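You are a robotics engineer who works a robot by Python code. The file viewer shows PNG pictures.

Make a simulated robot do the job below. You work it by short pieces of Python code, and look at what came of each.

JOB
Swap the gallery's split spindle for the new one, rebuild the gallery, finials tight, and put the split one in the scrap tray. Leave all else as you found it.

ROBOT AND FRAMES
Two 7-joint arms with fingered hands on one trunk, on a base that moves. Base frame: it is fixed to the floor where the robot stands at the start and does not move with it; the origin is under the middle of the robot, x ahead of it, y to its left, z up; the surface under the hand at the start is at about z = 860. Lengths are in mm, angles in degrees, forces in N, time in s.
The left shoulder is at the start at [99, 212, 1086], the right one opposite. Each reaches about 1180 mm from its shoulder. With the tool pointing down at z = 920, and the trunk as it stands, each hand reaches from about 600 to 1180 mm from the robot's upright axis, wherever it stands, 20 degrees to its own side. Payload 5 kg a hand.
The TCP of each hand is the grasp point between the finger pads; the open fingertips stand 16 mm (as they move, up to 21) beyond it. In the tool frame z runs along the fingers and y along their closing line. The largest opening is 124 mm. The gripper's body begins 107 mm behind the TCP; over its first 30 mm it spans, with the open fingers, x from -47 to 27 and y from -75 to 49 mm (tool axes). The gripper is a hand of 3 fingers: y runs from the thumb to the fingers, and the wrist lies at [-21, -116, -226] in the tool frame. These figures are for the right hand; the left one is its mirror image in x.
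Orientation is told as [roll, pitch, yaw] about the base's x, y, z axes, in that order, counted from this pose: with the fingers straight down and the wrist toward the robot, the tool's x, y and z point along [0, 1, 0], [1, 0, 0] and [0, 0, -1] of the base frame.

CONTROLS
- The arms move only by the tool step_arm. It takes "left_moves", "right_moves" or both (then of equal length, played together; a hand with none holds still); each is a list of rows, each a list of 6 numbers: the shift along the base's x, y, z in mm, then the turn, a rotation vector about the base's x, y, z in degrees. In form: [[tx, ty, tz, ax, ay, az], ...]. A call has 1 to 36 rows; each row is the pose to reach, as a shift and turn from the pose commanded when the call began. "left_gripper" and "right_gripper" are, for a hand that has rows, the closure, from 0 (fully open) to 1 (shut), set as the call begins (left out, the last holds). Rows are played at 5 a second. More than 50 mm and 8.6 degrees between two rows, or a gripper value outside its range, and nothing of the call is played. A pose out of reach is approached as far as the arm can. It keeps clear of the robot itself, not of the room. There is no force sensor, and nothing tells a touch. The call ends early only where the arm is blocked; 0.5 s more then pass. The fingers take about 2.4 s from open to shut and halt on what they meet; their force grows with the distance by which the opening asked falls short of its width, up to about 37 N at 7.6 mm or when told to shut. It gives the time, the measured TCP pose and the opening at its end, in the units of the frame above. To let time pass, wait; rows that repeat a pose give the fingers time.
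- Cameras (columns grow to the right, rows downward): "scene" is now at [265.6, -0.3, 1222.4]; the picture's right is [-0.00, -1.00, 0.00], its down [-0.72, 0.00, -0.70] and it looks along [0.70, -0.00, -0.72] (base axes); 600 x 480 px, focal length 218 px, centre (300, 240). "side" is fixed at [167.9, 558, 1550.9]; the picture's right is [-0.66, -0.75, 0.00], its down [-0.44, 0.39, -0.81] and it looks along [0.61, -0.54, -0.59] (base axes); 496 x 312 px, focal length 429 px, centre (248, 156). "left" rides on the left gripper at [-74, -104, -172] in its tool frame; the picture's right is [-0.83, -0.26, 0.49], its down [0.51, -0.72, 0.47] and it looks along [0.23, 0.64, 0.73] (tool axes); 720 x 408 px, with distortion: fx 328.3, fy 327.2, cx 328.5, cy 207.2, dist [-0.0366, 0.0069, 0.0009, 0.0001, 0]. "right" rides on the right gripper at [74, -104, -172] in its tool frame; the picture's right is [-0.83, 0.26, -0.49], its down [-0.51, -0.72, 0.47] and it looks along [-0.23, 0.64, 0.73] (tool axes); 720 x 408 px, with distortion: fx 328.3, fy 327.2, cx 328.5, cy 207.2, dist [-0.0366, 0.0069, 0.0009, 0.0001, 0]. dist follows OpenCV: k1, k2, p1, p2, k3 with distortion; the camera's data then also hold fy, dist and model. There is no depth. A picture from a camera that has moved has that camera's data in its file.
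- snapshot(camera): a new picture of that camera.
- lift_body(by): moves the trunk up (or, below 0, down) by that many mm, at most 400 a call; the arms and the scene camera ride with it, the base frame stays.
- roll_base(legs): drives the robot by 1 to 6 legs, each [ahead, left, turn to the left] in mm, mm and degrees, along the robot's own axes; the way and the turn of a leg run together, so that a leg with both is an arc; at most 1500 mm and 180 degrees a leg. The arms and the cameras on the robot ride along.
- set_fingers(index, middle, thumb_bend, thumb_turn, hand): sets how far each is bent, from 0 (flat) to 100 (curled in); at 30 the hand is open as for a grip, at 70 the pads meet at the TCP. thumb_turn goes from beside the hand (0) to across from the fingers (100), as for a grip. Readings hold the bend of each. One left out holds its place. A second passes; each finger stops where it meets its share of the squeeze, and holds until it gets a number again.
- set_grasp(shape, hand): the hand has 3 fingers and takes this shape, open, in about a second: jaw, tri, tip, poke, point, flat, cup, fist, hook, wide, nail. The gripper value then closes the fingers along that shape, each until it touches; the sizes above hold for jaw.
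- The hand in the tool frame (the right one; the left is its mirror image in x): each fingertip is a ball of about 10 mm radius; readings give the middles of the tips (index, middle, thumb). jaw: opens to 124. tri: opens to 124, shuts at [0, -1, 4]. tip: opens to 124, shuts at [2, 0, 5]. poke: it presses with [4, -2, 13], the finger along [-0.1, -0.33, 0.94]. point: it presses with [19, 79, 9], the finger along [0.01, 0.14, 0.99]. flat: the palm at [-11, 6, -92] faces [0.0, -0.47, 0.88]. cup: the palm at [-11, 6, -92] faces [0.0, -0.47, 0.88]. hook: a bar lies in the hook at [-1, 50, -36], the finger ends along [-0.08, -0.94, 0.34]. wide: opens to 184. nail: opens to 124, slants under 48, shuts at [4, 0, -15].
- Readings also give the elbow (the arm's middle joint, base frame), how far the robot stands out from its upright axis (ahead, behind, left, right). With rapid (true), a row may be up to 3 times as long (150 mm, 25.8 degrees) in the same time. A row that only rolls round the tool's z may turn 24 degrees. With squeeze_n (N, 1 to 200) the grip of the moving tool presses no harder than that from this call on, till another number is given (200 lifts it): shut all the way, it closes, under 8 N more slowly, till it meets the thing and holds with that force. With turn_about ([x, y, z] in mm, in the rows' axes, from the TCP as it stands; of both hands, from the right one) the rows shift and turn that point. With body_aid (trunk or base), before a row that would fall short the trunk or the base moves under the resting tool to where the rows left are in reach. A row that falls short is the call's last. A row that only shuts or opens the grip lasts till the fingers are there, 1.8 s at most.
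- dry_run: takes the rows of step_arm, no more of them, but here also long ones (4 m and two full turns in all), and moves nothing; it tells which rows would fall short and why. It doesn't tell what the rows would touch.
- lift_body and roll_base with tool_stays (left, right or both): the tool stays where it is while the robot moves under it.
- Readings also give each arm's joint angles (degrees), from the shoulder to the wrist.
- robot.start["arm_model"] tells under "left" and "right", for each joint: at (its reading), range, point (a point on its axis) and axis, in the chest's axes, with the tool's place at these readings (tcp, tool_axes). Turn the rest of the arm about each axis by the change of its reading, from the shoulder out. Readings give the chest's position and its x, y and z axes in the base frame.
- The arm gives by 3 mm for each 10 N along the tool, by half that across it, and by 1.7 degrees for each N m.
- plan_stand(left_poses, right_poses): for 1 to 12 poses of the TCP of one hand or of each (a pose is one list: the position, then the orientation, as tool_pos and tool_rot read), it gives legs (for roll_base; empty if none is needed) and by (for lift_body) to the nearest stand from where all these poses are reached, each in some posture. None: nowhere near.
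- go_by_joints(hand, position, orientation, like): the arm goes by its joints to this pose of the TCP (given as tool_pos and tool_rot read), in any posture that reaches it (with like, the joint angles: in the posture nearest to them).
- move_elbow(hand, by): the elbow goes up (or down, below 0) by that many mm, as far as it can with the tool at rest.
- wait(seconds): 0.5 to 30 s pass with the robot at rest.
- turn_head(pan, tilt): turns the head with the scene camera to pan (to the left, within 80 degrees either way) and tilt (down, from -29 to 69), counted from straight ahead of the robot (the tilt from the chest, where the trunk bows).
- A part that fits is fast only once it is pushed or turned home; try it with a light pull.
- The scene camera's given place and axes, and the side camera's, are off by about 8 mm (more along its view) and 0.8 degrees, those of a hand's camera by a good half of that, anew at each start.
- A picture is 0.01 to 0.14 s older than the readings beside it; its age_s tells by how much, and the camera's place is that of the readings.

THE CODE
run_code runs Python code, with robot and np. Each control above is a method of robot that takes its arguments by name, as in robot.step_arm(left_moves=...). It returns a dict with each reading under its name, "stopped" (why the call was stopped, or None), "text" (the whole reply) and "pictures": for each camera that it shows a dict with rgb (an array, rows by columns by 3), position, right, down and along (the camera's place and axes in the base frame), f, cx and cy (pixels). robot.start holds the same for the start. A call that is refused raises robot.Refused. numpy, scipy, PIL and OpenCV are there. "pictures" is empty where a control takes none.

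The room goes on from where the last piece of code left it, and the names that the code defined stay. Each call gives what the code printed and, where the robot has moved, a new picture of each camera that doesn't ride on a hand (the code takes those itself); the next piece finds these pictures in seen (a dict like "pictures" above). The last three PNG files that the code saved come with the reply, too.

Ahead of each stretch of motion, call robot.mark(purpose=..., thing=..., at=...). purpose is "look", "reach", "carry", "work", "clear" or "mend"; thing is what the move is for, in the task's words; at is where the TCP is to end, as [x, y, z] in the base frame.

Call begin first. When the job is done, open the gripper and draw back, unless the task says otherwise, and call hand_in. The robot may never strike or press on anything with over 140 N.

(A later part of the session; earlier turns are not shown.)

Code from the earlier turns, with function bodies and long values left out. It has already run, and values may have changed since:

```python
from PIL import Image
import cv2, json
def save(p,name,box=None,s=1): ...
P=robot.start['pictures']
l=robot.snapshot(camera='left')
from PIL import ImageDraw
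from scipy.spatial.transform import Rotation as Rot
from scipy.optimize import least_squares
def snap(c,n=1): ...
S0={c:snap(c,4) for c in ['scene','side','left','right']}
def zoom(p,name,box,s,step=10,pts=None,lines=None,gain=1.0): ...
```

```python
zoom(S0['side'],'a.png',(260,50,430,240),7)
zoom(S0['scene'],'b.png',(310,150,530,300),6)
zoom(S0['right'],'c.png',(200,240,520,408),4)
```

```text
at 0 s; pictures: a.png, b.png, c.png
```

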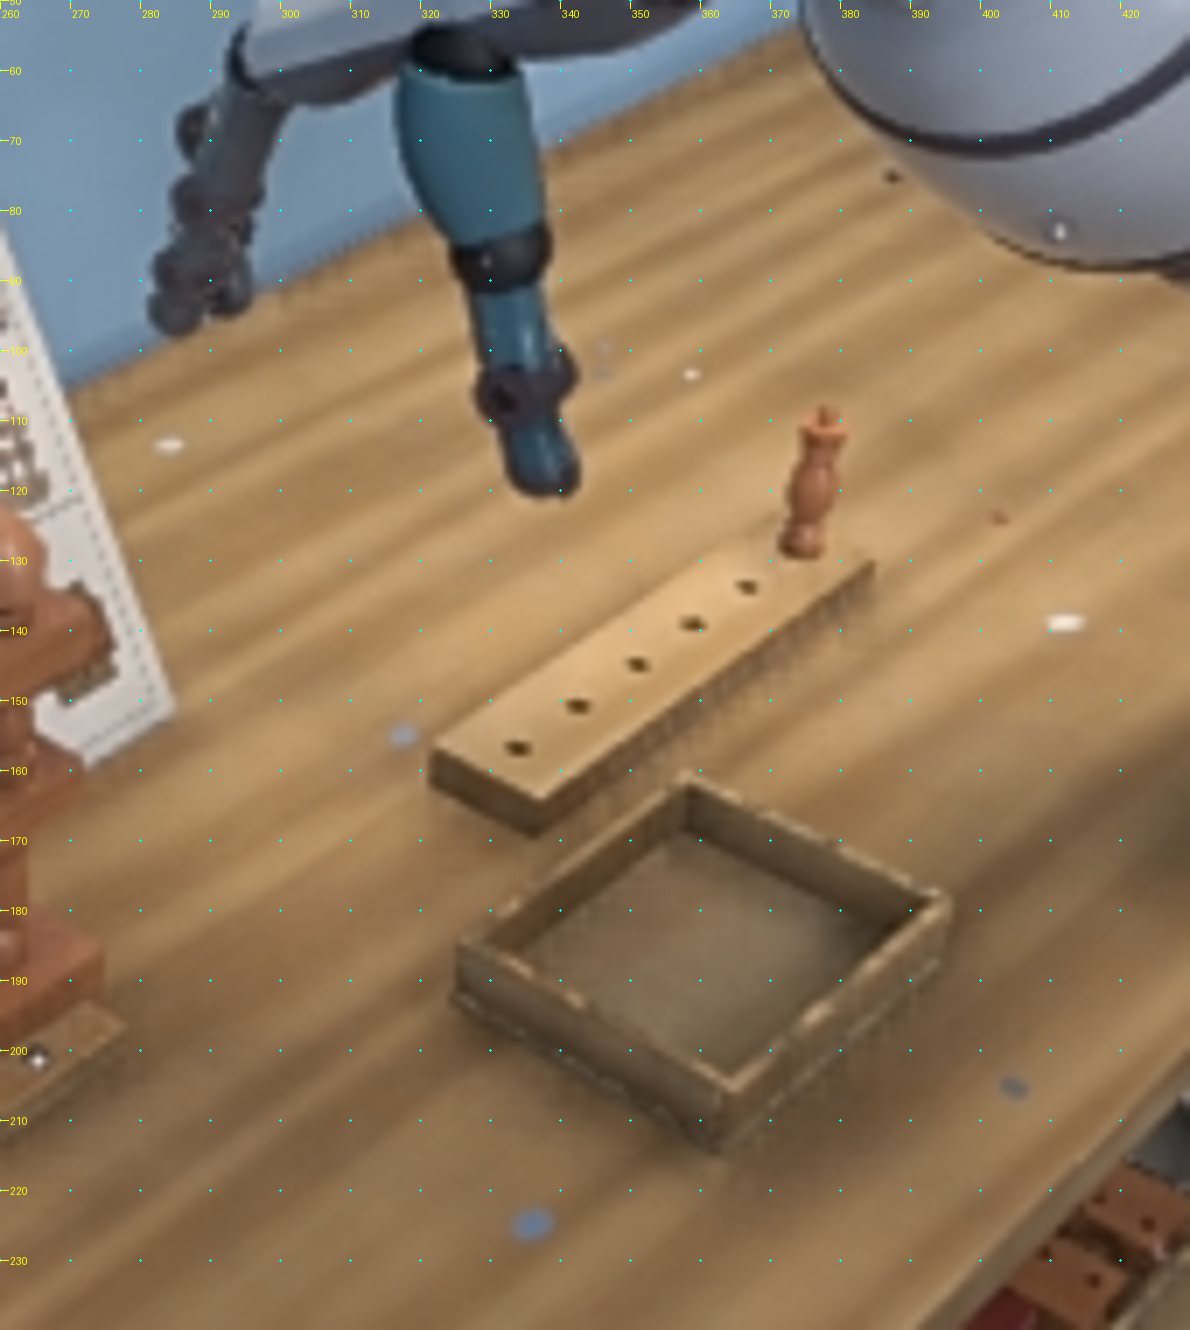

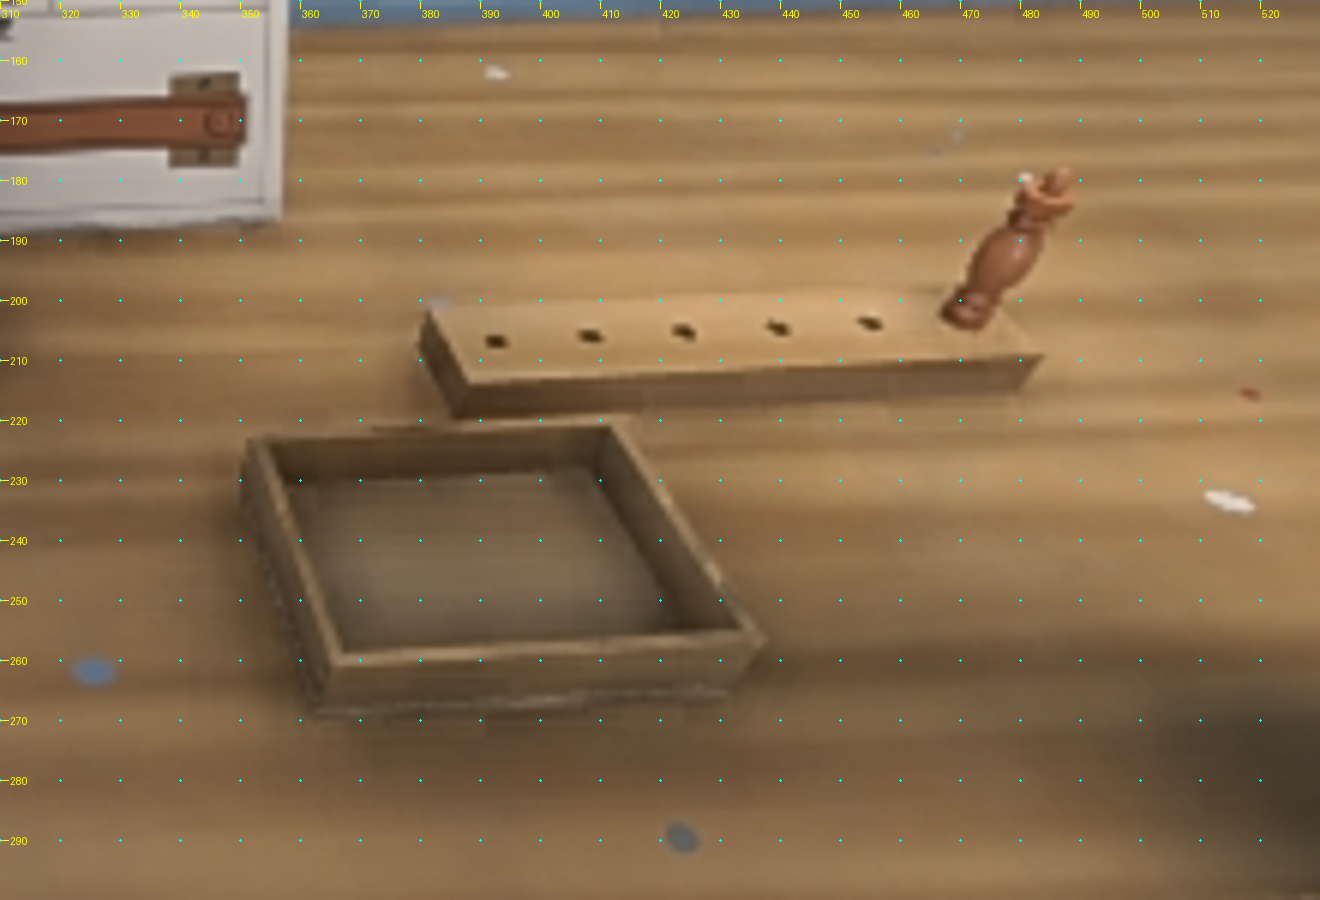

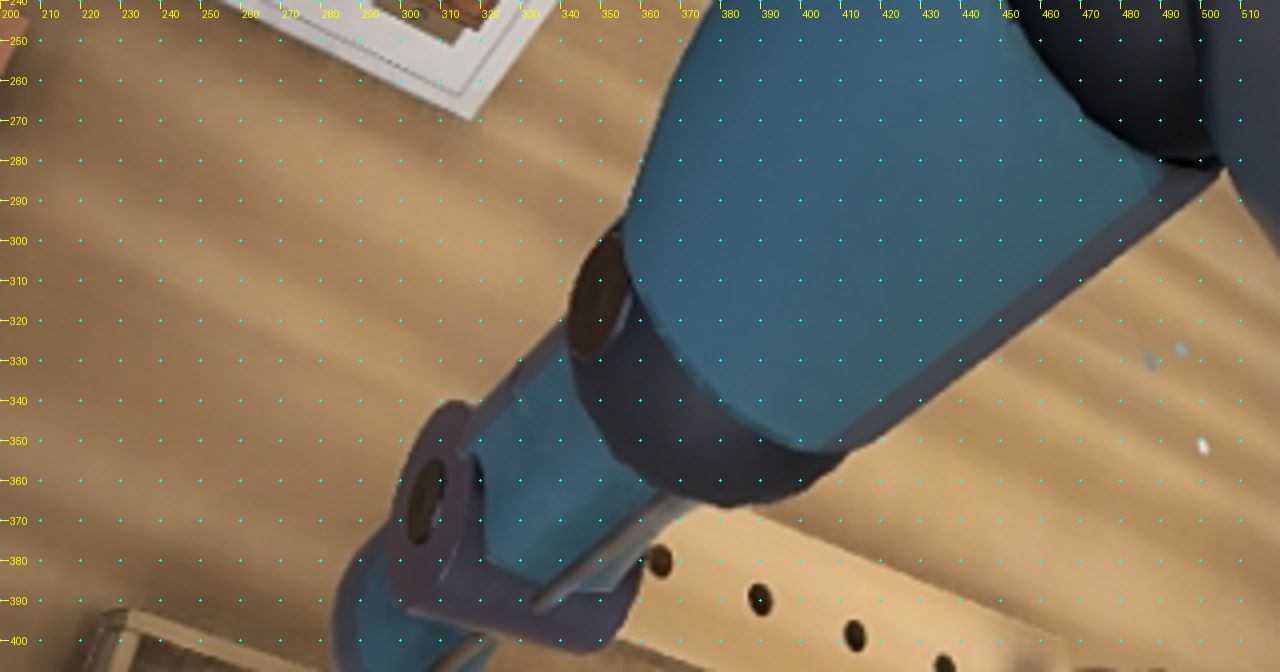

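```python
CORR={c:np.zeros(6) for c in ['scene','side','left','right']}
def campose(p,corr):
    R=np.array([p['right'],p['down'],p['along']],float).T
    U,_,Vt=np.linalg.svd(R); R=U@Vt
    return np.array(p['position'])+R@corr[:3], R@Rot.from_rotvec(np.radians(corr[3:])).as_matrix()
def proj(p,X,corr):
    C,R=campose(p,corr); Y=(np.atleast_2d(X)-C)@R
    x=Y[:,0]/Y[:,2]; y=Y[:,1]/Y[:,2]
    if 'dist' in p:
        k1,k2,p1,p2,k3=p['dist']; r2=x*x+y*y; g=1+k1*r2+k2*r2*r2+k3*r2**3
        x,y=x*g+2*p1*x*y+p2*(r2+2*x*x), y*g+p1*(r2+2*y*y)+2*p2*x*y
    return np.c_[p['f']*x+p['cx'],p.get('fy',p['f'])*y+p['cy']]
def ray(p,uv,corr):
    C,R=campose(p,corr)
    if 'dist' in p:
        K=np.array([[p['f'],0,p['cx']],[0,p['fy'],p['cy']],[0,0,1]])
        xy=cv2.undistortPoints(np.array([[uv]],float),K,np.array(p['dist']))[0,0]
    else: xy=(np.array(uv)-[p['cx'],p['cy']])/p['f']
    d=R@np.r_[xy,1]; return C,d/np.linalg.norm(d)
def onz(p,uv,z,corr):
    C,d=ray(p,uv,corr); return C+d*(z-C[2])/d[2]
G0=dict(gx=720,gy=185,th=2,z0=860,Lb=195,Wb=25,Zb=885,Lm=190,Wm=17,Zm0=945,Zm1=960,Lt=190,Wt=17,Zt0=1000,Zt1=1020,Lr=168,Zf=1065,
        cu=160,cl=30,cv=42,cz=872,sv=35,sz=874,rx=720,ry=-230,rth=2,rp=38,rz=878)
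def g2w(G,u,v,z):
    t=np.radians(G['th']); U=np.array([-np.sin(t),np.cos(t)]); V=np.array([np.cos(t),np.sin(t)])
    return np.r_[np.array([G['gx'],G['gy']])+u*U+v*V,z]
def modelpt(G,n):
    k=n.split('_')
    if k[0] in('top','mid','base'):
        L,W,za,zb={'top':('Lt','Wt','Zt0','Zt1'),'mid':('Lm','Wm','Zm0','Zm1'),'base':('Lb','Wb','z0','Zb')}[k[0]]
        c=k[1]; return g2w(G,G[L]*(1 if c[1]=='L' else -1),G[W]*(-1 if c[0]=='F' else 1),G[zb] if c[2]=='t' else G[za])
    if k[0]=='fin': return g2w(G,G['Lr']*(1 if k[1]=='L' else -1),0,G['Zf'])
    if k[0]=='screw': return g2w(G,G['cu']*(1 if k[1]=='L' else -1),-G['sv'],G['sz'])
    if k[0]=='cleat':
        c=k[2]; return g2w(G,G['cu']*(1 if k[1]=='L' else -1)+G['cl']*(1 if c[1]=='L' else -1),-G['cv'] if c[0]=='F' else -G['Wb'],G['cz'])
    if k[0]=='h':
        t=np.radians(G['rth']); i=int(k[1])-1
        return np.array([G['rx']+np.sin(t)*G['rp']*i,G['ry']-np.cos(t)*G['rp']*i,G['rz']])
    if k[0]=='sp': return np.array([G[n+'x'],G[n+'y'],G['z0']])
    if k[0]=='f': return np.array([G[n+'x'],G[n+'y'],G[n+'z']])
OBS=[]
def add(cam,p,d,s=0.5):
    for n,uv in d.items(): OBS.append((cam,p,n,np.array(uv,float),s))
add('scene',S0['scene'],dict(top_FLt=(107.3,150.4),top_FLb=(112.2,158.8),top_FRt=(306.8,144.6),top_FRb=(306.8,152.5),top_BRt=(305.7,138.6),
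 mid_FLt=(124.8,177.2),mid_FLb=(129.3,184.5),mid_FRt=(306,170.5),mid_FRb=(305.8,177.3),mid_BRt=(305,164),base_FLt=(139.8,208.6),base_FRt=(307.9,201.7),base_BRt=(306.3,190.2),
 fin_L=(112.2,124.6),fin_R=(294.2,120.2),screw_L=(160.2,215.8),screw_R=(290,209.8),cleat_L_FL=(144,219.7),cleat_L_FR=(174.5,218.4),cleat_R_FL=(276,213.9),cleat_R_FR=(304,212.8),
 h_1=(392.7,206.9),h_2=(408.3,206),h_3=(424,205.3),h_4=(439.6,204.7),h_5=(455,203.9),sp_white=(392.8,162.1),sp_w1=(481,179.5),sp_g1=(469.3,172.5),sp_g2=(465.7,175.2),sp_red=(518.3,215.7),sp_bw=(514.9,233.5),sp_blue=(325.7,261.8),sp_gray=(423.6,289.6),sp_A=(251.4,229.6),f_pBR=(357,186.5),f_tip=(486.8,178.3)),0.4)
add('left',S0['left'],dict(top_BLt=(340.5,64),top_FLt=(351,74.5),top_FLb=(356.5,86.7),mid_BLt=(362,100.3),mid_FLt=(372,110.7),mid_FLb=(376,119.7),base_BLt=(379.3,136),base_FLt=(393.7,154),base_FLb=(399.5,165.5),
 fin_L=(348.3,24.3),screw_L=(427.3,146.5),screw_R=(639,3),cleat_L_FL=(409.5,165),cleat_L_FR=(452.8,136.6),cleat_L_BR=(445.5,129.5),cleat_L_BL=(404,158.5),cleat_R_FL=(618,23.7),cleat_R_BL=(607,19.3),sp_A=(602.7,73.4)),0.6)
add('right',S0['right'],dict(top_BRt=(232.3,190),top_FRt=(214,219.6),top_FRb=(211.5,227),mid_FRt=(200,247.8),mid_FRb=(198.5,252.5),base_BRt=(207,245.5),base_FRt=(186.3,282.5),fin_R=(206.3,159.5),screw_R=(140,278.2),
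 cleat_R_FL=(102.5,273),cleat_R_FR=(166.5,299.5),cleat_R_BR=(174.3,285),cleat_R_BL=(112.5,258.6),sp_A=(13.7,287.8),f_pBR=(317.5,270),h_2=(365,380.3),h_3=(390,389.7),h_4=(413.7,398.8),sp_w1=(500.7,351.5),sp_g1=(495.3,327.2),sp_g2=(487.5,330)),0.6)
add('side',S0['side'],dict(fin_L=(122.8,196),fin_R=(260.5,122.3),screw_R=(265.3,201),sp_A=(252.3,236.7),f_pBR=(285,151.6),h_1=(334,156.8),h_2=(342.5,150.8),h_3=(351.1,144.9),h_4=(359,139.1),h_5=(366.8,133.8),
 sp_white=(284.2,113.5),sp_w1=(358.8,103.4),sp_g1=(346.5,99.6),sp_g2=(346,103.4),sp_red=(402.7,124),sp_bw=(412.2,138.9),sp_blue=(336,224.8),sp_gray=(404.8,205.3),cleat_R_FR=(278,196.5),cleat_R_FL=(257.3,210.3),f_tip=(378.3,108.2)),0.4)
G=dict(G0)
def bundle(verbose=True,thr=1.2):
    global G
    for cam,p,n,uv,s in OBS:
        if n.startswith(('sp_','f_')) and n+'x' not in G:
            X=onz(p,uv,860 if n[0]=='s' else 900,CORR[cam]); G[n+'x']=X[0];G[n+'y']=X[1]
            if n[0]=='f': G[n+'z']=900
    keys=list(G); cams=list(CORR)
    x0=np.r_[[G[k] for k in keys],np.concatenate([CORR[c] for c in cams])]
    groups={}
    for o in OBS: groups.setdefault(id(o[1]),[]).append(o)
    def un(x): return dict(zip(keys,x[:len(keys)])),{c:x[len(keys)+6*i:len(keys)+6*i+6] for i,c in enumerate(cams)}
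    def res(x):
        g,co=un(x); r=[]
        for os_ in groups.values():
            X=np.array([modelpt(g,o[2]) for o in os_]); r.append(((proj(os_[0][1],X,co[os_[0][0]])-np.array([o[3] for o in os_]))/np.array([o[4] for o in os_])[:,None]).ravel())
        for c in cams:
            k=1 if c in('scene','side') else 0.55
            r.append(co[c]/(np.array([4,4,7,.5,.5,.5])*k))
        r.append((x[:len(keys)]-x0[:len(keys)])*1e-3)
        return np.concatenate(r)
    s=least_squares(res,x0,loss='soft_l1',f_scale=2)
    G,co=un(s.x); CORR.update(co)
    sd=np.sqrt(np.diag(np.linalg.inv(s.jac.T@s.jac)))
    if verbose:
        print({k:(round(G[k],1),round(sd[i],1)) for i,k in enumerate(keys) if not k.startswith('sp_')}.__repr__().replace('np.float64',''))
        for i,c in enumerate(cams): print(c,CORR[c].round(2),sd[len(keys)+6*i:len(keys)+6*i+6].round(2))
        for cam,p,n,uv,s_ in OBS:
            e=proj(p,modelpt(G,n),CORR[cam])[0]-uv
            if np.hypot(*e)>thr: print(cam,n,e.round(1))
bundle()
```

```text
{'gx': ((730.8), (3.1)), 'gy': ((172.1), (1.9)), 'th': ((3.7), (0.2)), 'z0': ((857.5), (3.7)), 'Lb': ((201.1), (1.4)), 'Wb': ((25.2), (0.4)), 'Zb': ((887.0), (3.6)), 'Lm': ((196.2), (1.3)), 'Wm': ((15.2), (0.5)), 'Zm0': ((948.5), (3.3)), 'Zm1': ((964.8), (3.2)), 'Lt': ((196.2), (1.3)), 'Wt': ((16.2), (0.4)), 'Zt0': ((1007.6), (3.0)), 'Zt1': ((1023.9), (2.9)), 'Lr': ((170.7), (1.2)), 'Zf': ((1065.3), (2.7)), 'cu': ((156.3), (1.1)), 'cl': ((34.7), (0.3)), 'cv': ((43.3), (0.6)), 'cz': ((868.6), (3.7)), 'sv': ((34.7), (0.7)), 'sz': ((871.4), (3.7)), 'rx': ((708.7), (3.3)), 'ry': ((-241.3), (3.4)), 'rth': ((3.7), (0.4)), 'rp': ((40.6), (0.4)), 'rz': ((877.2), (3.7)), 'f_pBRx': ((829.2), (4.1)), 'f_pBRy': ((-178.9), (3.2)), 'f_pBRz': ((859.5), (4.2)), 'f_tipx':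 ((720.4), (4.8)), 'f_tipy': ((-440.6), (6.0)), 'f_tipz': ((948.4), (4.0))}
scene [ 3.94  0.51 14.88 -0.19  0.49  0.28] [2.23 2.25 2.68 0.19 0.16 0.14]
side [ 4.85  2.21  5.17  0.38  0.21 -0.29] [3.23 2.45 4.56 0.13 0.18 0.17]
left [-4.46 -0.65 -1.05  0.26 -0.16  0.15] [2.54 1.93 2.66 0.23 0.19 0.15]
right [-0.29  0.92 -0.47  0.13  0.01 -0.25] [1.96 1.83 2.85 0.19 0.13 0.16]
left base_BLt [-0.8 -0.9]
left cleat_R_FL [1.1 0.7]
right top_FRt [ 1.5 -0.3]
right top_FRb [-0.7  1. ]
right mid_FRt [ 0.7 -1.2]
right mid_FRb [-1.2  0.5]
at 0 s; pictures: none, as the robot has not moved
```

```python
def circ(C,r,ax=np.array([0,0,1.]),n=48):
    a=np.cross(ax,[1,0,0]); a/=np.linalg.norm(a); b=np.cross(ax,a); t=np.linspace(0,2*np.pi,n+1)
    return C+r*(np.cos(t)[:,None]*a+np.sin(t)[:,None]*b)
def sil(p,corr,B,prof,ax=np.array([0,0,1.]),ss=8):
    # outline of a turned body
    hs=np.array([q[0] for q in prof],float); rs=np.array([q[1] for q in prof],float)
    P2=[proj(p,circ(B+ax*h,r,ax),corr) for h,r in zip(hs,rs)]
    allp=np.vstack(P2); o=np.floor(allp.min(0))-2; sz=((allp.max(0)-o+2)*ss).astype(int)
    m=np.zeros((sz[1],sz[0]),np.uint8)
    for a,b in zip(P2[:-1],P2[1:]):
        h=cv2.convexHull(((np.vstack([a,b])-o)*ss-0.5).round().astype(np.int32)); cv2.fillConvexPoly(m,h,255)
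    c=max(cv2.findContours(m,cv2.RETR_EXTERNAL,cv2.CHAIN_APPROX_NONE)[0],key=len)[:,0,:]
    c=(c+0.5)/ss+o
    return np.vstack([c,c[:1]])
FIN=[(0,11),(4,11),(6,8),(9,8),(13,12),(19,14),(25,14),(33,9.5),(41,1.5)]
SP=[(0,10),(5,10),(8,8),(10,9),(13,7),(20,9),(30,10.5),(40,9),(47,7),(50,9),(52,8),(56,10),(61,10),(61,4),(69,4),(71,2.5)]
ims=[]
for cam,box,s,B,pr in [('scene',(280,115,310,150),16,g2w(G,-G['Lr'],0,G['Zt1']),FIN),('left',(335,18,380,68),11,g2w(G,G['Lr'],0,G['Zt1']),FIN),('right',(170,150,230,205),10,g2w(G,-G['Lr'],0,G['Zt1']),FIN)]:
    ims.append(zoom(S0[cam],None,box,s,lines=[sil(S0[cam],CORR[cam],B,pr)]))
def cat(ims,name):
    W=sum(i.width for i in ims); H=max(i.height for i in ims); o=Image.new('RGB',(W,H)); x=0
    for i in ims: o.paste(i,(x,0)); x+=i.width
    o.save(name)
cat(ims,'a.png')
ims=[]
for cam,box,s,B,pr in [('scene',(460,172,495,210),16,modelpt(G,'h_6'),SP),('side',(365,103,387,135),18,modelpt(G,'h_6'),SP),('left',(490,15,525,70),11,g2w(G,0,0,G['Zb']),SP)]:
    ims.append(zoom(S0[cam],None,box,s,lines=[sil(S0[cam],CORR[cam],B,pr)]))
cat(ims,'b.png')
for i in range(-2,3): print(i,g2w(G,i*G['Lr']/3,0,G['Zb']).round(1))
print(g2w(G,G['Lr'],0,G['Zt1']),g2w(G,-G['Lr'],0,G['Zt1']),modelpt(G,'h_6'))
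# poster top corners, table corners, tray
def tri(lst):
    A=np.zeros((3,3));b=np.zeros(3)
    for cam,p,uv in lst:
        C,d=ray(p,uv,CORR[cam]); M=np.eye(3)-np.outer(d,d); A+=M;b+=M@C
    return np.linalg.solve(A,b)
print('poster TR',tri([('right',S0['right'],(453,82.5)),('side',S0['side'],(246.7,46.2))]))
print('poster TL',tri([('scene',S0['scene'],(189.2,64.2)),('side',S0['side'],(101.2,100))]))
for uv in [(66,333),(600,292),(358,154),(570,147)]: print('table',onz(S0['scene'],uv,G['z0'],CORR['scene']).round())
print('table BL',onz(S0['left'],(327,82),G['z0'],CORR['left']).round())
for a,b in [((351.5,222.7),(325.3,185)),((365,261),(364.3,206.5)),((437.5,256.5),(395.7,178.8)),((414,219),(357.5,160))]: print('tray',tri([('scene',S0['scene'],a),('side',S0['side'],b)]).round())
```

```text
-2 [738.1  58.5 887. ]
-1 [734.4 115.3 887. ]
0 [730.8 172.1 887. ]
1 [727.2 228.9 887. ]
2 [723.5 285.7 887. ]
[ 719.91218236  342.44779244 1023.88234557] [ 741.71123392    1.66299422 1023.88234557] [ 721.86768454 -443.69941746  877.24250074]
poster TR [ 978.99377279 -167.1127451  1124.72436019]
poster TL [ 952.9469397   255.65154779 1124.171613  ]
table [414. 365. 857.]
table [ 477. -559.  857.]
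table [1046. -225.  857.]
table [ 1100. -1052.   857.]
table BL [1002.  405.  857.]
tray [ 642. -126.  884.]
tray [ 532. -132.  885.]
tray [ 542. -276.  884.]
tray [ 656. -273.  882.]
at 0 s; pictures: a.png, b.png
```

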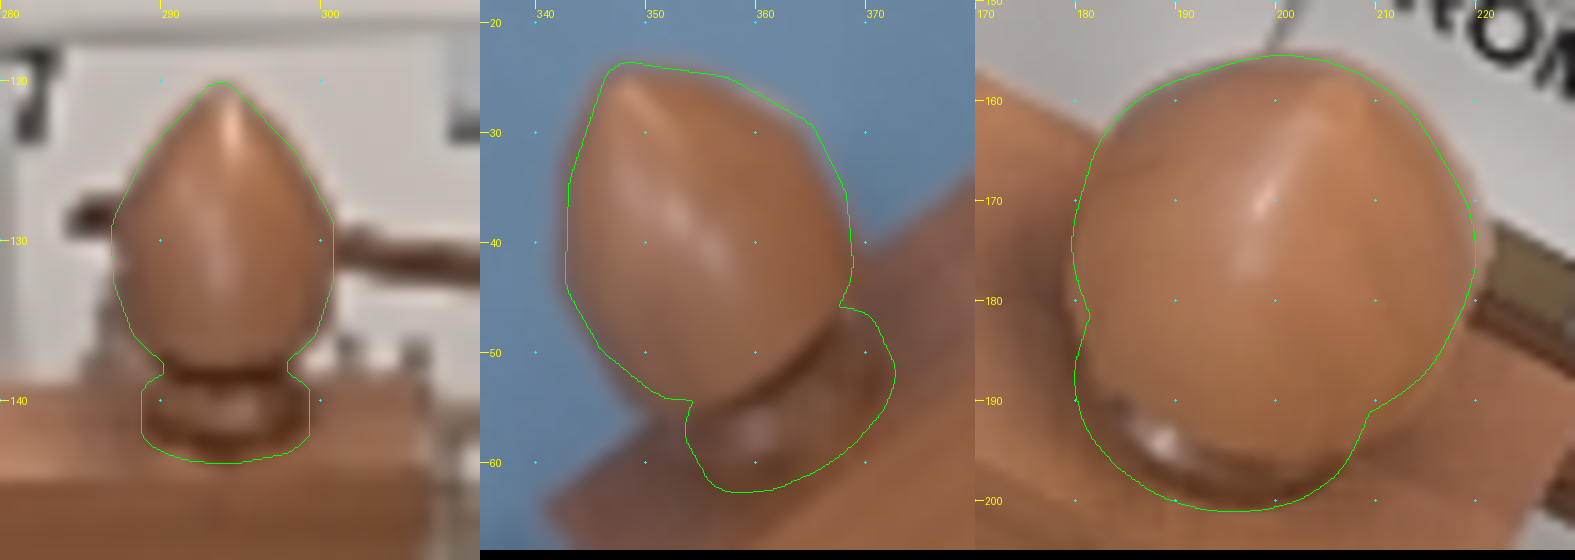

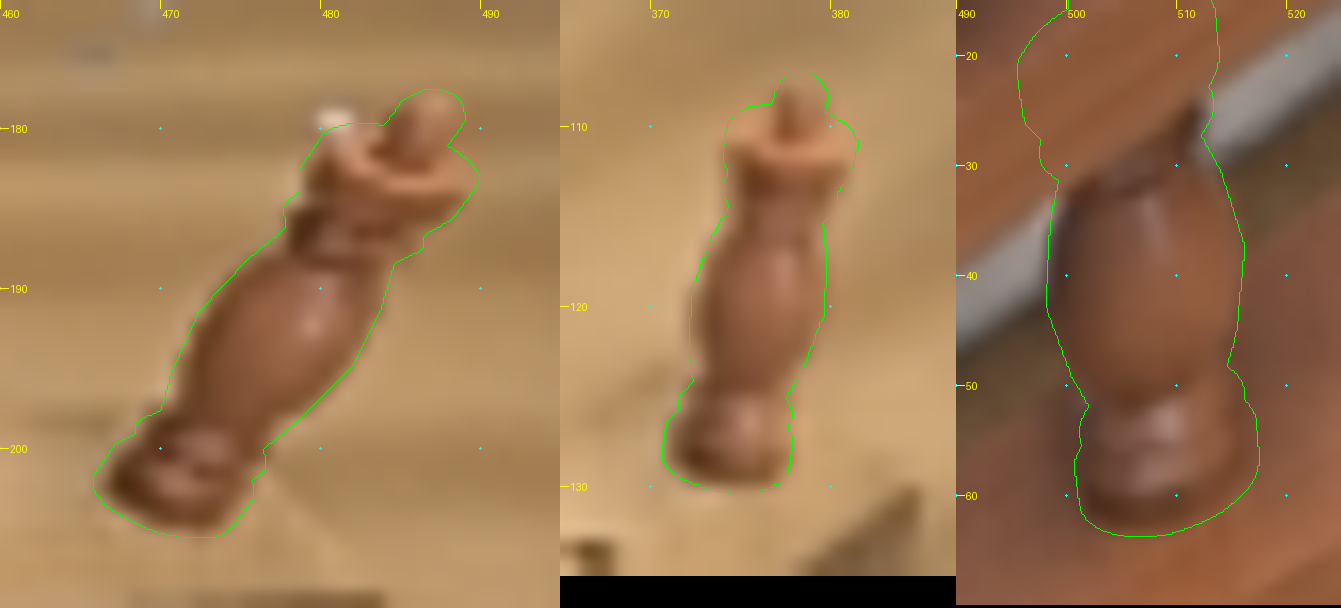

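```python
R0=np.array([[0,1,0],[1,0,0],[0,0,-1.]]).T
def rpy2R(r): return Rot.from_euler('xyz',r,degrees=True).as_matrix()@R0
def R2rpy(R): return Rot.from_matrix(R@R0.T).as_euler('xyz',degrees=True)
def rv(v): return Rot.from_rotvec(np.radians(v)).as_matrix()
def Rz(a): return rv([0,0,a])
AM=robot.start['arm_model']
ST=robot.start
def fk(h,q,st=None):
    st=st or ST
    m=AM[h]; R=np.eye(3); t=np.zeros(3); pts=[]
    for i in range(7):
        p=np.array(m['point'][i]); a=np.array(m['axis'][i]); a/=np.linalg.norm(a)
        pts.append(R@p+t)
        Ri=rv(a*(q[i]-m['at'][i])); t=R@(p-Ri@p)+t; R=R@Ri
    Rc=np.array(st['chest axes']).T; c=np.array(st['chest position'])
    return c+Rc@(R@np.array(m['tcp'])+t), Rc@R@np.array(m['tool_axes']).T, np.array([c+Rc@p for p in pts])
def ik(h,p,R,q0,st=None,w=0.02,margin=3):
    rg=np.array(AM[h]['range']); lo=rg[:,0]+margin; hi=rg[:,1]-margin
    def f(q):
        P_,R_,_=fk(h,q,st); return np.r_[P_-p,np.degrees(Rot.from_matrix(R_@R.T).as_rotvec())*5,w*(q-q0)]
    s=least_squares(f,np.clip(q0,lo+.01,hi-.01),bounds=(lo,hi)); return s.x,np.linalg.norm(s.fun[:6])
for h in('left','right'):
    P_,R_,pts=fk(h,ST[h+'_joint angles']); print(P_.round(1),R2rpy(R_).round(1),pts[[1,3,5]].round())
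FL=g2w(G,G['Lr'],0,G['Zt1']+21); FR=g2w(G,-G['Lr'],0,G['Zt1']+21)
for h,F in(('left',FL),('right',FR)):
    p0=np.array(ST[h+'_tool_pos']); d=F-p0
    for sgn in(1,-1):
        rows=[list(d)+[0,0,0]]+[list(d)+[0,0,sgn*a] for a in range(15,181,15)]
        r=robot.dry_run(**{h+'_moves':rows}); print(h,sgn,r['text'])
```

```text
[ 469.6  451.3 1059.6] [ 0. -0.  0.] [[  99.  213. 1086.]
 [ 109.  681.  980.]
 [ 354.  473. 1285.]]
[ 696.8 -108.  1091. ] [-0.  -0.1 -0. ] [[  99. -211. 1086.]
 [ 502. -468. 1042.]
 [ 581. -129. 1316.]]
left 1 left hand would fall short: row 11, 12, 13 (row 11: joint 2, 7 at its end (1 is at the shoulder); short by 2.0 mm and 8.0 degrees; another posture of the arm reaches the last pose; with body_aid the robot looks for a place from which the rows are in reach)
left fingertips at the last pose, as now bent (base frame): [[649.0, 351.0, 1041.0], [649.0, 326.0, 1040.0], [792.0, 342.0, 1043.0]]
left -1 every row is in reach
left fingertips at the last pose, as now bent (base frame): [[649.0, 351.0, 1041.0], [649.0, 326.0, 1040.0], [792.0, 342.0, 1043.0]]
right 1 every row is in reach
right fingertips at the last pose, as now bent (base frame): [[671.0, -6.0, 1042.0], [671.0, 19.0, 1041.0], [814.0, 3.0, 1044.0]]
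right -1 right hand would fall short: row 11, 12, 13 (row 11: joint 1, 3, 7 at its end (1 is at the shoulder); short by 1.0 mm and 16.0 degrees; another posture of the arm reaches the last pose; with body_aid the robot looks for a place from which the rows are in reach)
right fingertips at the last pose, as now bent (base frame): [[671.0, -6.0, 1042.0], [671.0, 19.0, 1041.0], [814.0, 3.0, 1044.0]]
at 0 s; pictures: scene, side
```

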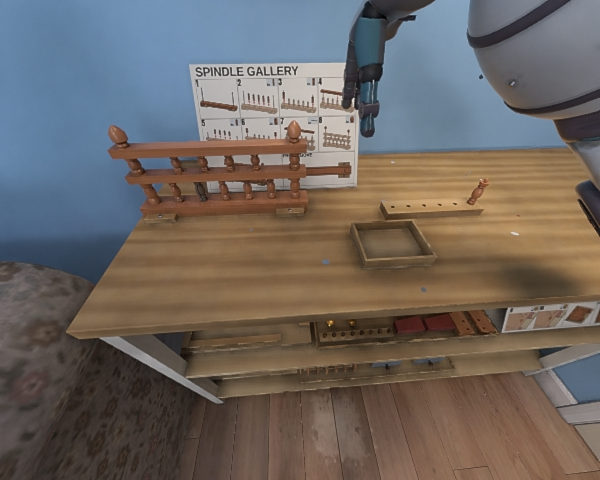

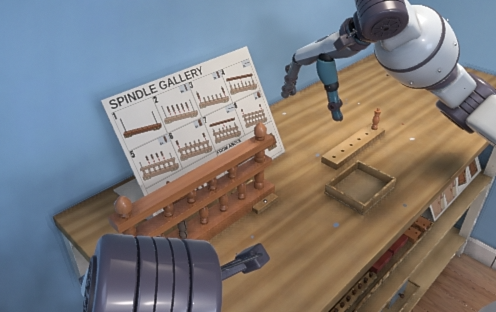

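```python
def Rside(yaw,pitch,h='right'):
    # fingers forward (yaw), pitched down, index on top
    z=np.array([np.cos(np.radians(pitch)),0,-np.sin(np.radians(pitch))]); x=np.array([np.sin(np.radians(pitch)),0,np.cos(np.radians(pitch))])
    if h=='left': x=-x
    return Rz(yaw)@np.c_[x,np.cross(z,x),z]
def row(h,p,R,st=None):
    st=st or ST
    return list(np.array(p)-np.array(st[h+'_tool_pos']))+list(np.degrees(Rot.from_matrix(R@rpy2R(st[h+'_tool_rot']).T).as_rotvec()))
SPL=g2w(G,G['Lr']/3,0,G['Zb']+30); MID=g2w(G,0,0,956.5+40); NEW=modelpt(G,'h_6')+[0,0,30]
for yaw in(0,15,30,45):
  for pit in(15,30):
    Rr=Rside(yaw,pit)
    q,e=ik('right',SPL,Rr,np.array(ST['right_joint angles'])); pts=fk('right',q)[2]
    L=[row('left',MID+[0,0,100],rpy2R([0,0,3.7])),row('left',MID,rpy2R([0,0,3.7])),row('left',MID,rpy2R([0,0,3.7])),row('left',MID,rpy2R([0,0,3.7]))]
    Rw=[row('right',[640,-100,1000],rpy2R([0,0,0])),row('right',[620,-50,960],Rr),row('right',SPL-Rr[:,2]*80,Rr),row('right',SPL,Rr)]
    r=robot.dry_run(left_moves=L,right_moves=Rw)
    print(yaw,pit,q.round(),round(e,1),'elbow',pts[3].round(),'wrist',pts[5].round()); print('   ',r['text'].split('\n')[0:4:1])
```

```text
0 15 [  71.  -20.  -58.   91.  -67. -112.  139.] 2.5 elbow [365. -19. 736.] wrist [503. 342. 953.]
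    ['right hand would fall short: row 2, 3, 4 (row 2: joint 4 at its end (1 is at the shoulder); short by 40.0 mm and 68.0 degrees; another posture of the arm reaches the last pose; with body_aid the robot looks for a place from which the rows are in reach)', 'left fingertips at the last pose, as now bent (base frame): [[803.0, 167.0, 992.0], [801.0, 192.0, 991.0], [659.0, 167.0, 994.0]]', 'right fingertips at the last pose, as now bent (base frame): [[734.0, 159.0, 926.0], [728.0, 159.0, 901.0], [730.0, 302.0, 918.0]]']
0 30 [  70.  -20.  -53.   95.  -61. -112.  128.] 38.0 elbow [361. -20. 732.] wrist [512. 311. 985.]
    ['right hand would fall short: row 2, 3, 4 (row 2: joint 4, 6, 7 at its end (1 is at the shoulder); short by 23.0 mm and 35.0 degrees; another posture of the arm reaches the last pose; with body_aid the robot looks for a place from which the rows are in reach)', 'left fingertips at the last pose, as now bent (base frame): [[803.0, 167.0, 992.0], [801.0, 192.0, 991.0], [659.0, 167.0, 994.0]]', 'right fingertips at the last pose, as now bent (base frame): [[736.0, 159.0, 924.0], [724.0, 159.0, 902.0], [729.0, 302.0, 917.0]]']
15 15 [  79.   -8.  -66.  102.  -47. -112.  142.] 0.0 elbow [ 428. -108.  752.] wrist [481. 283. 955.]
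    ['right hand would fall short: row 2, 3, 4 (row 2: joint 4 at its end (1 is at the shoulder); short by 40.0 mm and 61.0 degrees; another posture of the arm reaches the last pose; with body_aid the robot looks for a place from which the rows are in reach)', 'left fingertips at the last pose, as now bent (base frame): [[803.0, 167.0, 992.0], [801.0, 192.0, 991.0], [659.0, 167.0, 994.0]]', 'right fingertips at the last pose, as now bent (base frame): [[752.0, 163.0, 926.0], [747.0, 161.0, 901.0], [711.0, 300.0, 918.0]]']
15 30 [  72.  -17.  -54.  101.  -50. -112.  123.] 0.0 elbow [380. -40. 737.] wrist [ 498.  287. 1011.]
    ['right hand would fall short: row 2, 3, 4 (row 2: joint 4 at its end (1 is at the shoulder); short by 29.0 mm and 40.0 degrees; another posture of the arm reaches the last pose; with body_aid the robot looks for a place from which the rows are in reach)', 'left fingertips at the last pose, as now bent (base frame): [[803.0, 167.0, 992.0], [801.0, 192.0, 991.0], [659.0, 167.0, 994.0]]', 'right fingertips at the last pose, as now bent (base frame): [[754.0, 163.0, 924.0], [743.0, 160.0, 902.0], [711.0, 300.0, 917.0]]']
30 15 [  91.    3.  -76.  110.  -25. -108.  153.] 0.0 elbow [ 495. -203.  815.] wrist [476. 217. 955.]
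    ['right hand would fall short: row 2, 3 (row 2: joint 4 at its end (1 is at the shoulder); short by 38.0 mm and 53.0 degrees; another posture of the arm reaches the last pose; with body_aid the robot looks for a place from which the rows are in reach)', 'left fingertips at the last pose, as now bent (base frame): [[803.0, 167.0, 992.0], [801.0, 192.0, 991.0], [659.0, 167.0, 994.0]]', 'right fingertips at the last pose, as now bent (base frame): [[768.0, 171.0, 926.0], [764.0, 169.0, 901.0], [693.0, 293.0, 918.0]]']
30 30 [  85.   -3.  -64.  109.  -23. -112.  132.] 0.0 elbow [ 465. -152.  782.] wrist [ 491.  226. 1011.]
    ['right hand would fall short: row 2, 3, 4 (row 2: joint 4 at its end (1 is at the shoulder); short by 30.0 mm and 37.0 degrees; another posture of the arm reaches the last pose; with body_aid the robot looks for a place from which the rows are in reach)', 'left fingertips at the last pose, as now bent (base frame): [[803.0, 167.0, 992.0], [801.0, 192.0, 991.0], [659.0, 167.0, 994.0]]', 'right fingertips at the last pose, as now bent (base frame): [[770.0, 172.0, 924.0], [760.0, 167.0, 902.0], [693.0, 293.0, 917.0]]']
45 15 [ 83.   8. -68. 116. -23. -89. 142.] 0.0 elbow [ 456. -248.  768.] wrist [487. 153. 955.]
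    ['right hand would fall short: row 2, 3 (row 2: joint 4 at its end (1 is at the shoulder); short by 34.0 mm and 43.0 degrees; another posture of the arm reaches the last pose; with body_aid the robot looks for a place from which the rows are in reach)', 'left fingertips at the last pose, as now bent (base frame): [[803.0, 167.0, 992.0], [801.0, 192.0, 991.0], [659.0, 167.0, 994.0]]', 'right fingertips at the last pose, as now bent (base frame): [[782.0, 184.0, 926.0], [778.0, 180.0, 901.0], [678.0, 282.0, 918.0]]']
45 30 [  89.    6.  -66.  115.   -9. -101.  133.] 0.0 elbow [ 489. -228.  807.] wrist [ 500.  165. 1011.]
    ['right hand would fall short: row 2, 3 (row 2: joint 4 at its end (1 is at the shoulder); short by 27.0 mm and 31.0 degrees; another posture of the arm reaches the last pose; with body_aid the robot looks for a place from which the rows are in reach)', 'left fingertips at the last pose, as now bent (base frame): [[803.0, 167.0, 992.0], [801.0, 192.0, 991.0], [659.0, 167.0, 994.0]]', 'right fingertips at the last pose, as now bent (base frame): [[783.0, 185.0, 924.0], [775.0, 177.0, 902.0], [678.0, 282.0, 917.0]]']
at 0 s; pictures: scene, side
```

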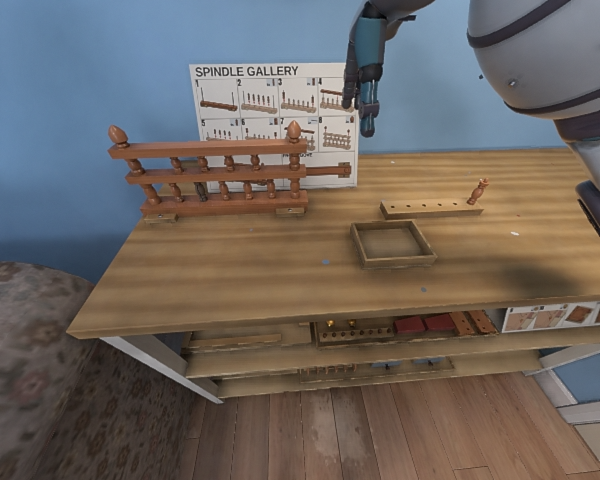

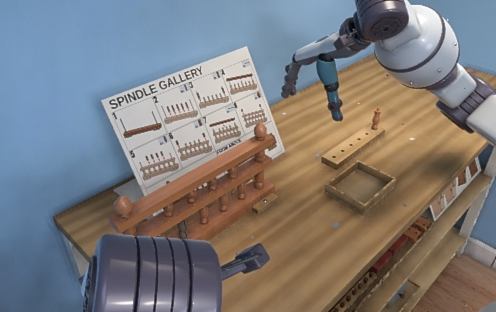

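```python
print({k:v for k,v in r.items() if k not in('pictures','text')})
def pose(p,R): return list(np.round(p,1))+list(np.round(R2rpy(R),1))
Lp=[pose(MID,rpy2R([0,0,3.7])),pose(FL,Rz(-90)@R0),pose(FL,Rz(90)@R0)]
Rp=[pose(SPL,Rside(20,28)),pose(NEW,Rside(20,28)),pose([600,-200,920],Rside(20,28)),pose(FR,Rz(-90)@R0),pose(FR,Rz(90)@R0)]
ps=robot.plan_stand(left_poses=Lp,right_poses=Rp); print({k:v for k,v in ps.items() if k!='pictures'})
def fake(dx,dy,dz,hd=0):
    st=dict(ST); Rb=Rz(hd); st['chest position']=Rb@np.array(ST['chest position'])+[dx,dy,dz]; st['chest axes']=(Rb@np.array(ST['chest axes']).T).T; return st
def ik_elbow(h,p,R,sw,st,q0):
    # sw: swivel, 0 = elbow straight down, 90 = out to its own side
    pts=fk(h,q0,st)[2]; S=pts[1]; W=p+R@np.array([-21.4*(1 if h=='right' else -1),-115.9,-225.6])
    d=np.linalg.norm(W-S); n=(W-S)/d; a,b=480,443
    if d>a+b-3: return None
    t=(a*a-b*b+d*d)/(2*d); rr=np.sqrt(a*a-t*t); dn=np.array([0,0,-1.])+n*n[2]; dn/=np.linalg.norm(dn); out=np.cross(dn,n)*(1 if h=='right' else -1)
    E=S+n*t+rr*(np.cos(np.radians(sw))*dn+np.sin(np.radians(sw))*out)
    def f(q):
        P_,R_,pt=fk(h,q,st); return np.r_[P_-p,np.degrees(Rot.from_matrix(R_@R.T).as_rotvec())*5,0.05*(pt[3]-E),0.001*(q-q0)]
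    s=least_squares(f,q0); return s.x,fk(h,s.x,st)[2]
q0=np.array([85,10,-60,100,0,-90,130.])
for dx,dy,dz in[(0,0,150),(-120,0,0),(-120,0,150),(-200,0,0),(-200,0,150)]:
    st=fake(dx,dy,dz); print('stand',dx,dy,dz)
    for nm,p,R in[('spl20',SPL,Rside(20,28)),('tray',np.array([600,-200,930]),Rside(0,28)),('new',NEW,Rside(0,28))]:
        for sw in(30,60,90):
            o=ik_elbow('right',p,R,sw,st,q0)
            if o: print('  ',nm,sw,o[0].round(),o[1][3].round())
```

```text
{'stopped': None, 'right hand would fall short': 'row 2, 3 (row 2: joint 4 at its end (1 is at the shoulder); short by 27.0 mm and 31.0 degrees; another posture of the arm reaches the last pose; with body_aid the robot looks for a place from which the rows are in reach)', 'left fingertips at the last pose, as now bent (base frame)': [[803.0, 167.0, 992.0], [801.0, 192.0, 991.0], [659.0, 167.0, 994.0]], 'right fingertips at the last pose, as now bent (base frame)': [[783.0, 185.0, 924.0], [775.0, 177.0, 902.0], [678.0, 282.0, 917.0]]}
{'stopped': None, 'text': 'legs: []\nby: 200.0', 'legs': [], 'by': 200.0}
stand 0 0 150
   spl20 30 [  70.   -6.  -65.   98.  -41. -104.  141.] [ 372. -132.  850.]
   spl20 60 [  91.   -0.  -85.   98.  -15. -115.  163.] [ 490. -175.  960.]
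   spl20 90 [ 112.   -2. -106.   98.   16. -115.  189.] [ 559. -158. 1111.]
   tray 30 [  42.   27.  -40.  140.  -46. -109.  134.] [ 173. -406.  804.]
   tray 60 [  69.   43.  -69.  140.  -26. -126.  160.] [ 313. -512.  930.]
   tray 90 [ 107.   44. -108.  140.    6. -131.  197.] [ 444. -516. 1102.]
   new 30 [ 35.  26.   1. 124. -23. -75. 121.] [ 123. -420.  805.]
   new 60 [-140.  129.  162.  124.  -16.  -84.  147.] [ 151. -575.  929.]
   new 90 [ 75.  71. -66. 124.  -5. -89. 174.] [ 229. -652. 1098.]
stand -120 0 0
   spl20 30 [  83.  -12.  -53.   89.  -35. -101.  131.] [332. -85. 786.]
   spl20 60 [ 101.   -2.  -73.   89.   -8. -109.  152.] [ 415. -157.  894.]
   spl20 90 [ 121.   -0.  -95.   89.   20. -107.  175.] [ 455. -174. 1042.]
   tray 30 [  65.   19.  -32.  133.  -36. -115.  117.] [ 228. -346.  699.]
   tray 60 [  86.   38.  -56.  133.  -10. -127.  147.] [ 294. -481.  845.]
   tray 90 [ 120.   45.  -94.  133.   21. -124.  182.] [ 340. -523. 1045.]
   new 30 [ 61.  30.  -6. 115. -15. -87. 114.] [ 184. -444.  721.]
   new 60 [ 71.  53. -31. 115.  -1. -91. 140.] [ 177. -581.  854.]
   new 90 [112.  67. -85. 115.  14. -88. 166.] [ 196. -635. 1035.]
stand -120 0 150
   spl20 30 [ 75.  -8. -58.  83. -37. -93. 142.] [ 290. -110.  885.]
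   spl20 60 [  93.   -2.  -80.   83.  -13. -101.  161.] [ 382. -163.  981.]
   spl20 90 [ 112.   -2. -102.   83.   13. -101.  182.] [ 440. -160. 1113.]
   tray 30 [  51.   22.  -35.  126.  -40. -102.  132.] [ 125. -371.  808.]
   tray 60 [  74.   39.  -62.  126.  -19. -116.  158.] [ 229. -489.  936.]
   tray 90 [ 107.   43. -101.  126.    7. -119.  188.] [ 330. -513. 1111.]
   new 30 [ 50.  26.  -7. 108. -23. -73. 123.] [ 113. -420.  826.]
   new 60 [ 59.  48. -32. 108. -12. -80. 148.] [ 136. -556.  943.]
   new 90 [ 93.  62. -79. 108.   1. -83. 173.] [ 196. -618. 1104.]
stand -200 0 0
   spl20 30 [ 88. -13. -49.  77. -32. -93. 133.] [274. -74. 821.]
   spl20 60 [104.  -4. -71.  77.  -7. -99. 151.] [ 341. -141.  914.]
   spl20 90 [121.  -2. -94.  77.  19. -97. 170.] [ 374. -159. 1043.]
   tray 30 [  70.   17.  -31.  122.  -32. -109.  120.] [ 181. -336.  719.]
   tray 60 [  89.   36.  -56.  122.   -8. -119.  147.] [ 234. -467.  858.]
   tray 90 [ 120.   43.  -93.  122.   19. -116.  178.] [ 272. -510. 1047.]
   new 30 [ 69.  28. -11. 103. -16. -82. 116.] [ 159. -431.  749.]
   new 60 [ 81.  49. -39. 103.  -1. -86. 140.] [ 153. -555.  870.]
   new 90 [115.  59. -87. 103.  15. -83. 165.] [ 169. -604. 1036.]
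stand -200 0 150
   spl20 30 [ 81. -11. -54.  70. -36. -84. 144.] [238. -88. 920.]
   spl20 60 [ 96.  -4. -77.  70. -12. -91. 160.] [ 311. -139. 1002.]
   spl20 90 [ 112.   -4. -101.   70.   13.  -91.  178.] [ 358. -142. 1114.]
   tray 30 [ 58.  19. -33. 115. -36. -97. 133.] [  95. -350.  821.]
   tray 60 [  78.   36.  -60.  115.  -16. -109.  157.] [ 181. -468.  945.]
   tray 90 [ 108.   41.  -98.  115.    8. -111.  184.] [ 264. -497. 1115.]
   new 30 [ 59.  26. -11.  96. -23. -69. 125.] [ 102. -411.  850.]
   new 60 [ 70.  45. -39.  96. -11. -76. 148.] [ 121. -532.  958.]
   new 90 [100.  56. -83.  96.   3. -78. 172.] [ 169. -585. 1106.]
at 0 s; pictures: scene, side
```

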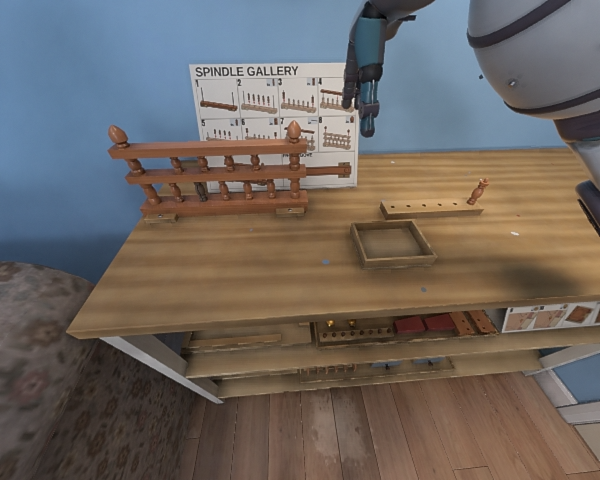

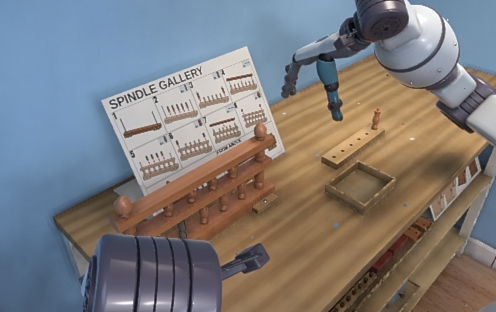

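```python
robot.mark(purpose='reach',thing='finials (trunk up to working height)',at=[float(x) for x in ST['right_tool_pos']])
ST=robot.lift_body(by=200,tool_stays='both'); print(ST['text'])
```

```text
time_s: 3.7
left_tool_pos: [470.1, 450.8, 1057.8]
left_tool_rot: [0.0, 0.0, 0.0]
left_opening: 123.7
left_shape: jaw
left_bend: [30.0, 30.0, 30.0, 97.0]
left_fingertips: [[-8.4, 71.4, 4.5], [15.9, 71.1, 5.1], [0.2, -72.3, 2.1]]
left_joint angles: [9.4, 54.1, 36.2, 138.8, 60.9, -94.0, 22.5]
left_elbow: [26.8, 610.7, 1018.5]
right_tool_pos: [696.1, -108.0, 1089.2]
right_tool_rot: [-0.1, 0.0, 0.0]
right_opening: 123.6
right_shape: jaw
right_bend: [30.0, 30.0, 30.0, 97.0]
right_fingertips: [[9.3, 71.9, 3.8], [-15.8, 70.9, 4.5], [-0.2, -72.2, 2.2]]
right_joint angles: [89.7, 41.6, -57.7, 119.1, 47.2, -97.0, 61.9]
right_elbow: [415.2, -505.3, 1155.1]
trunk travel left (down, up): [-475.0, 88.0]
robot x, y, heading: [0.7, 0.9, -0.2]
stands out: [793.0, 260.0, 705.0, 598.0]
chest position: [42.9, -0.0, 1292.1]
chest axes: [[0.9206, 0.0, -0.3905], [0.0, 1.0, 0.0], [0.3905, 0.0, 0.9206]]
head pan, tilt: [-0.2, 46.0]
at 4 s; pictures: scene, side
```

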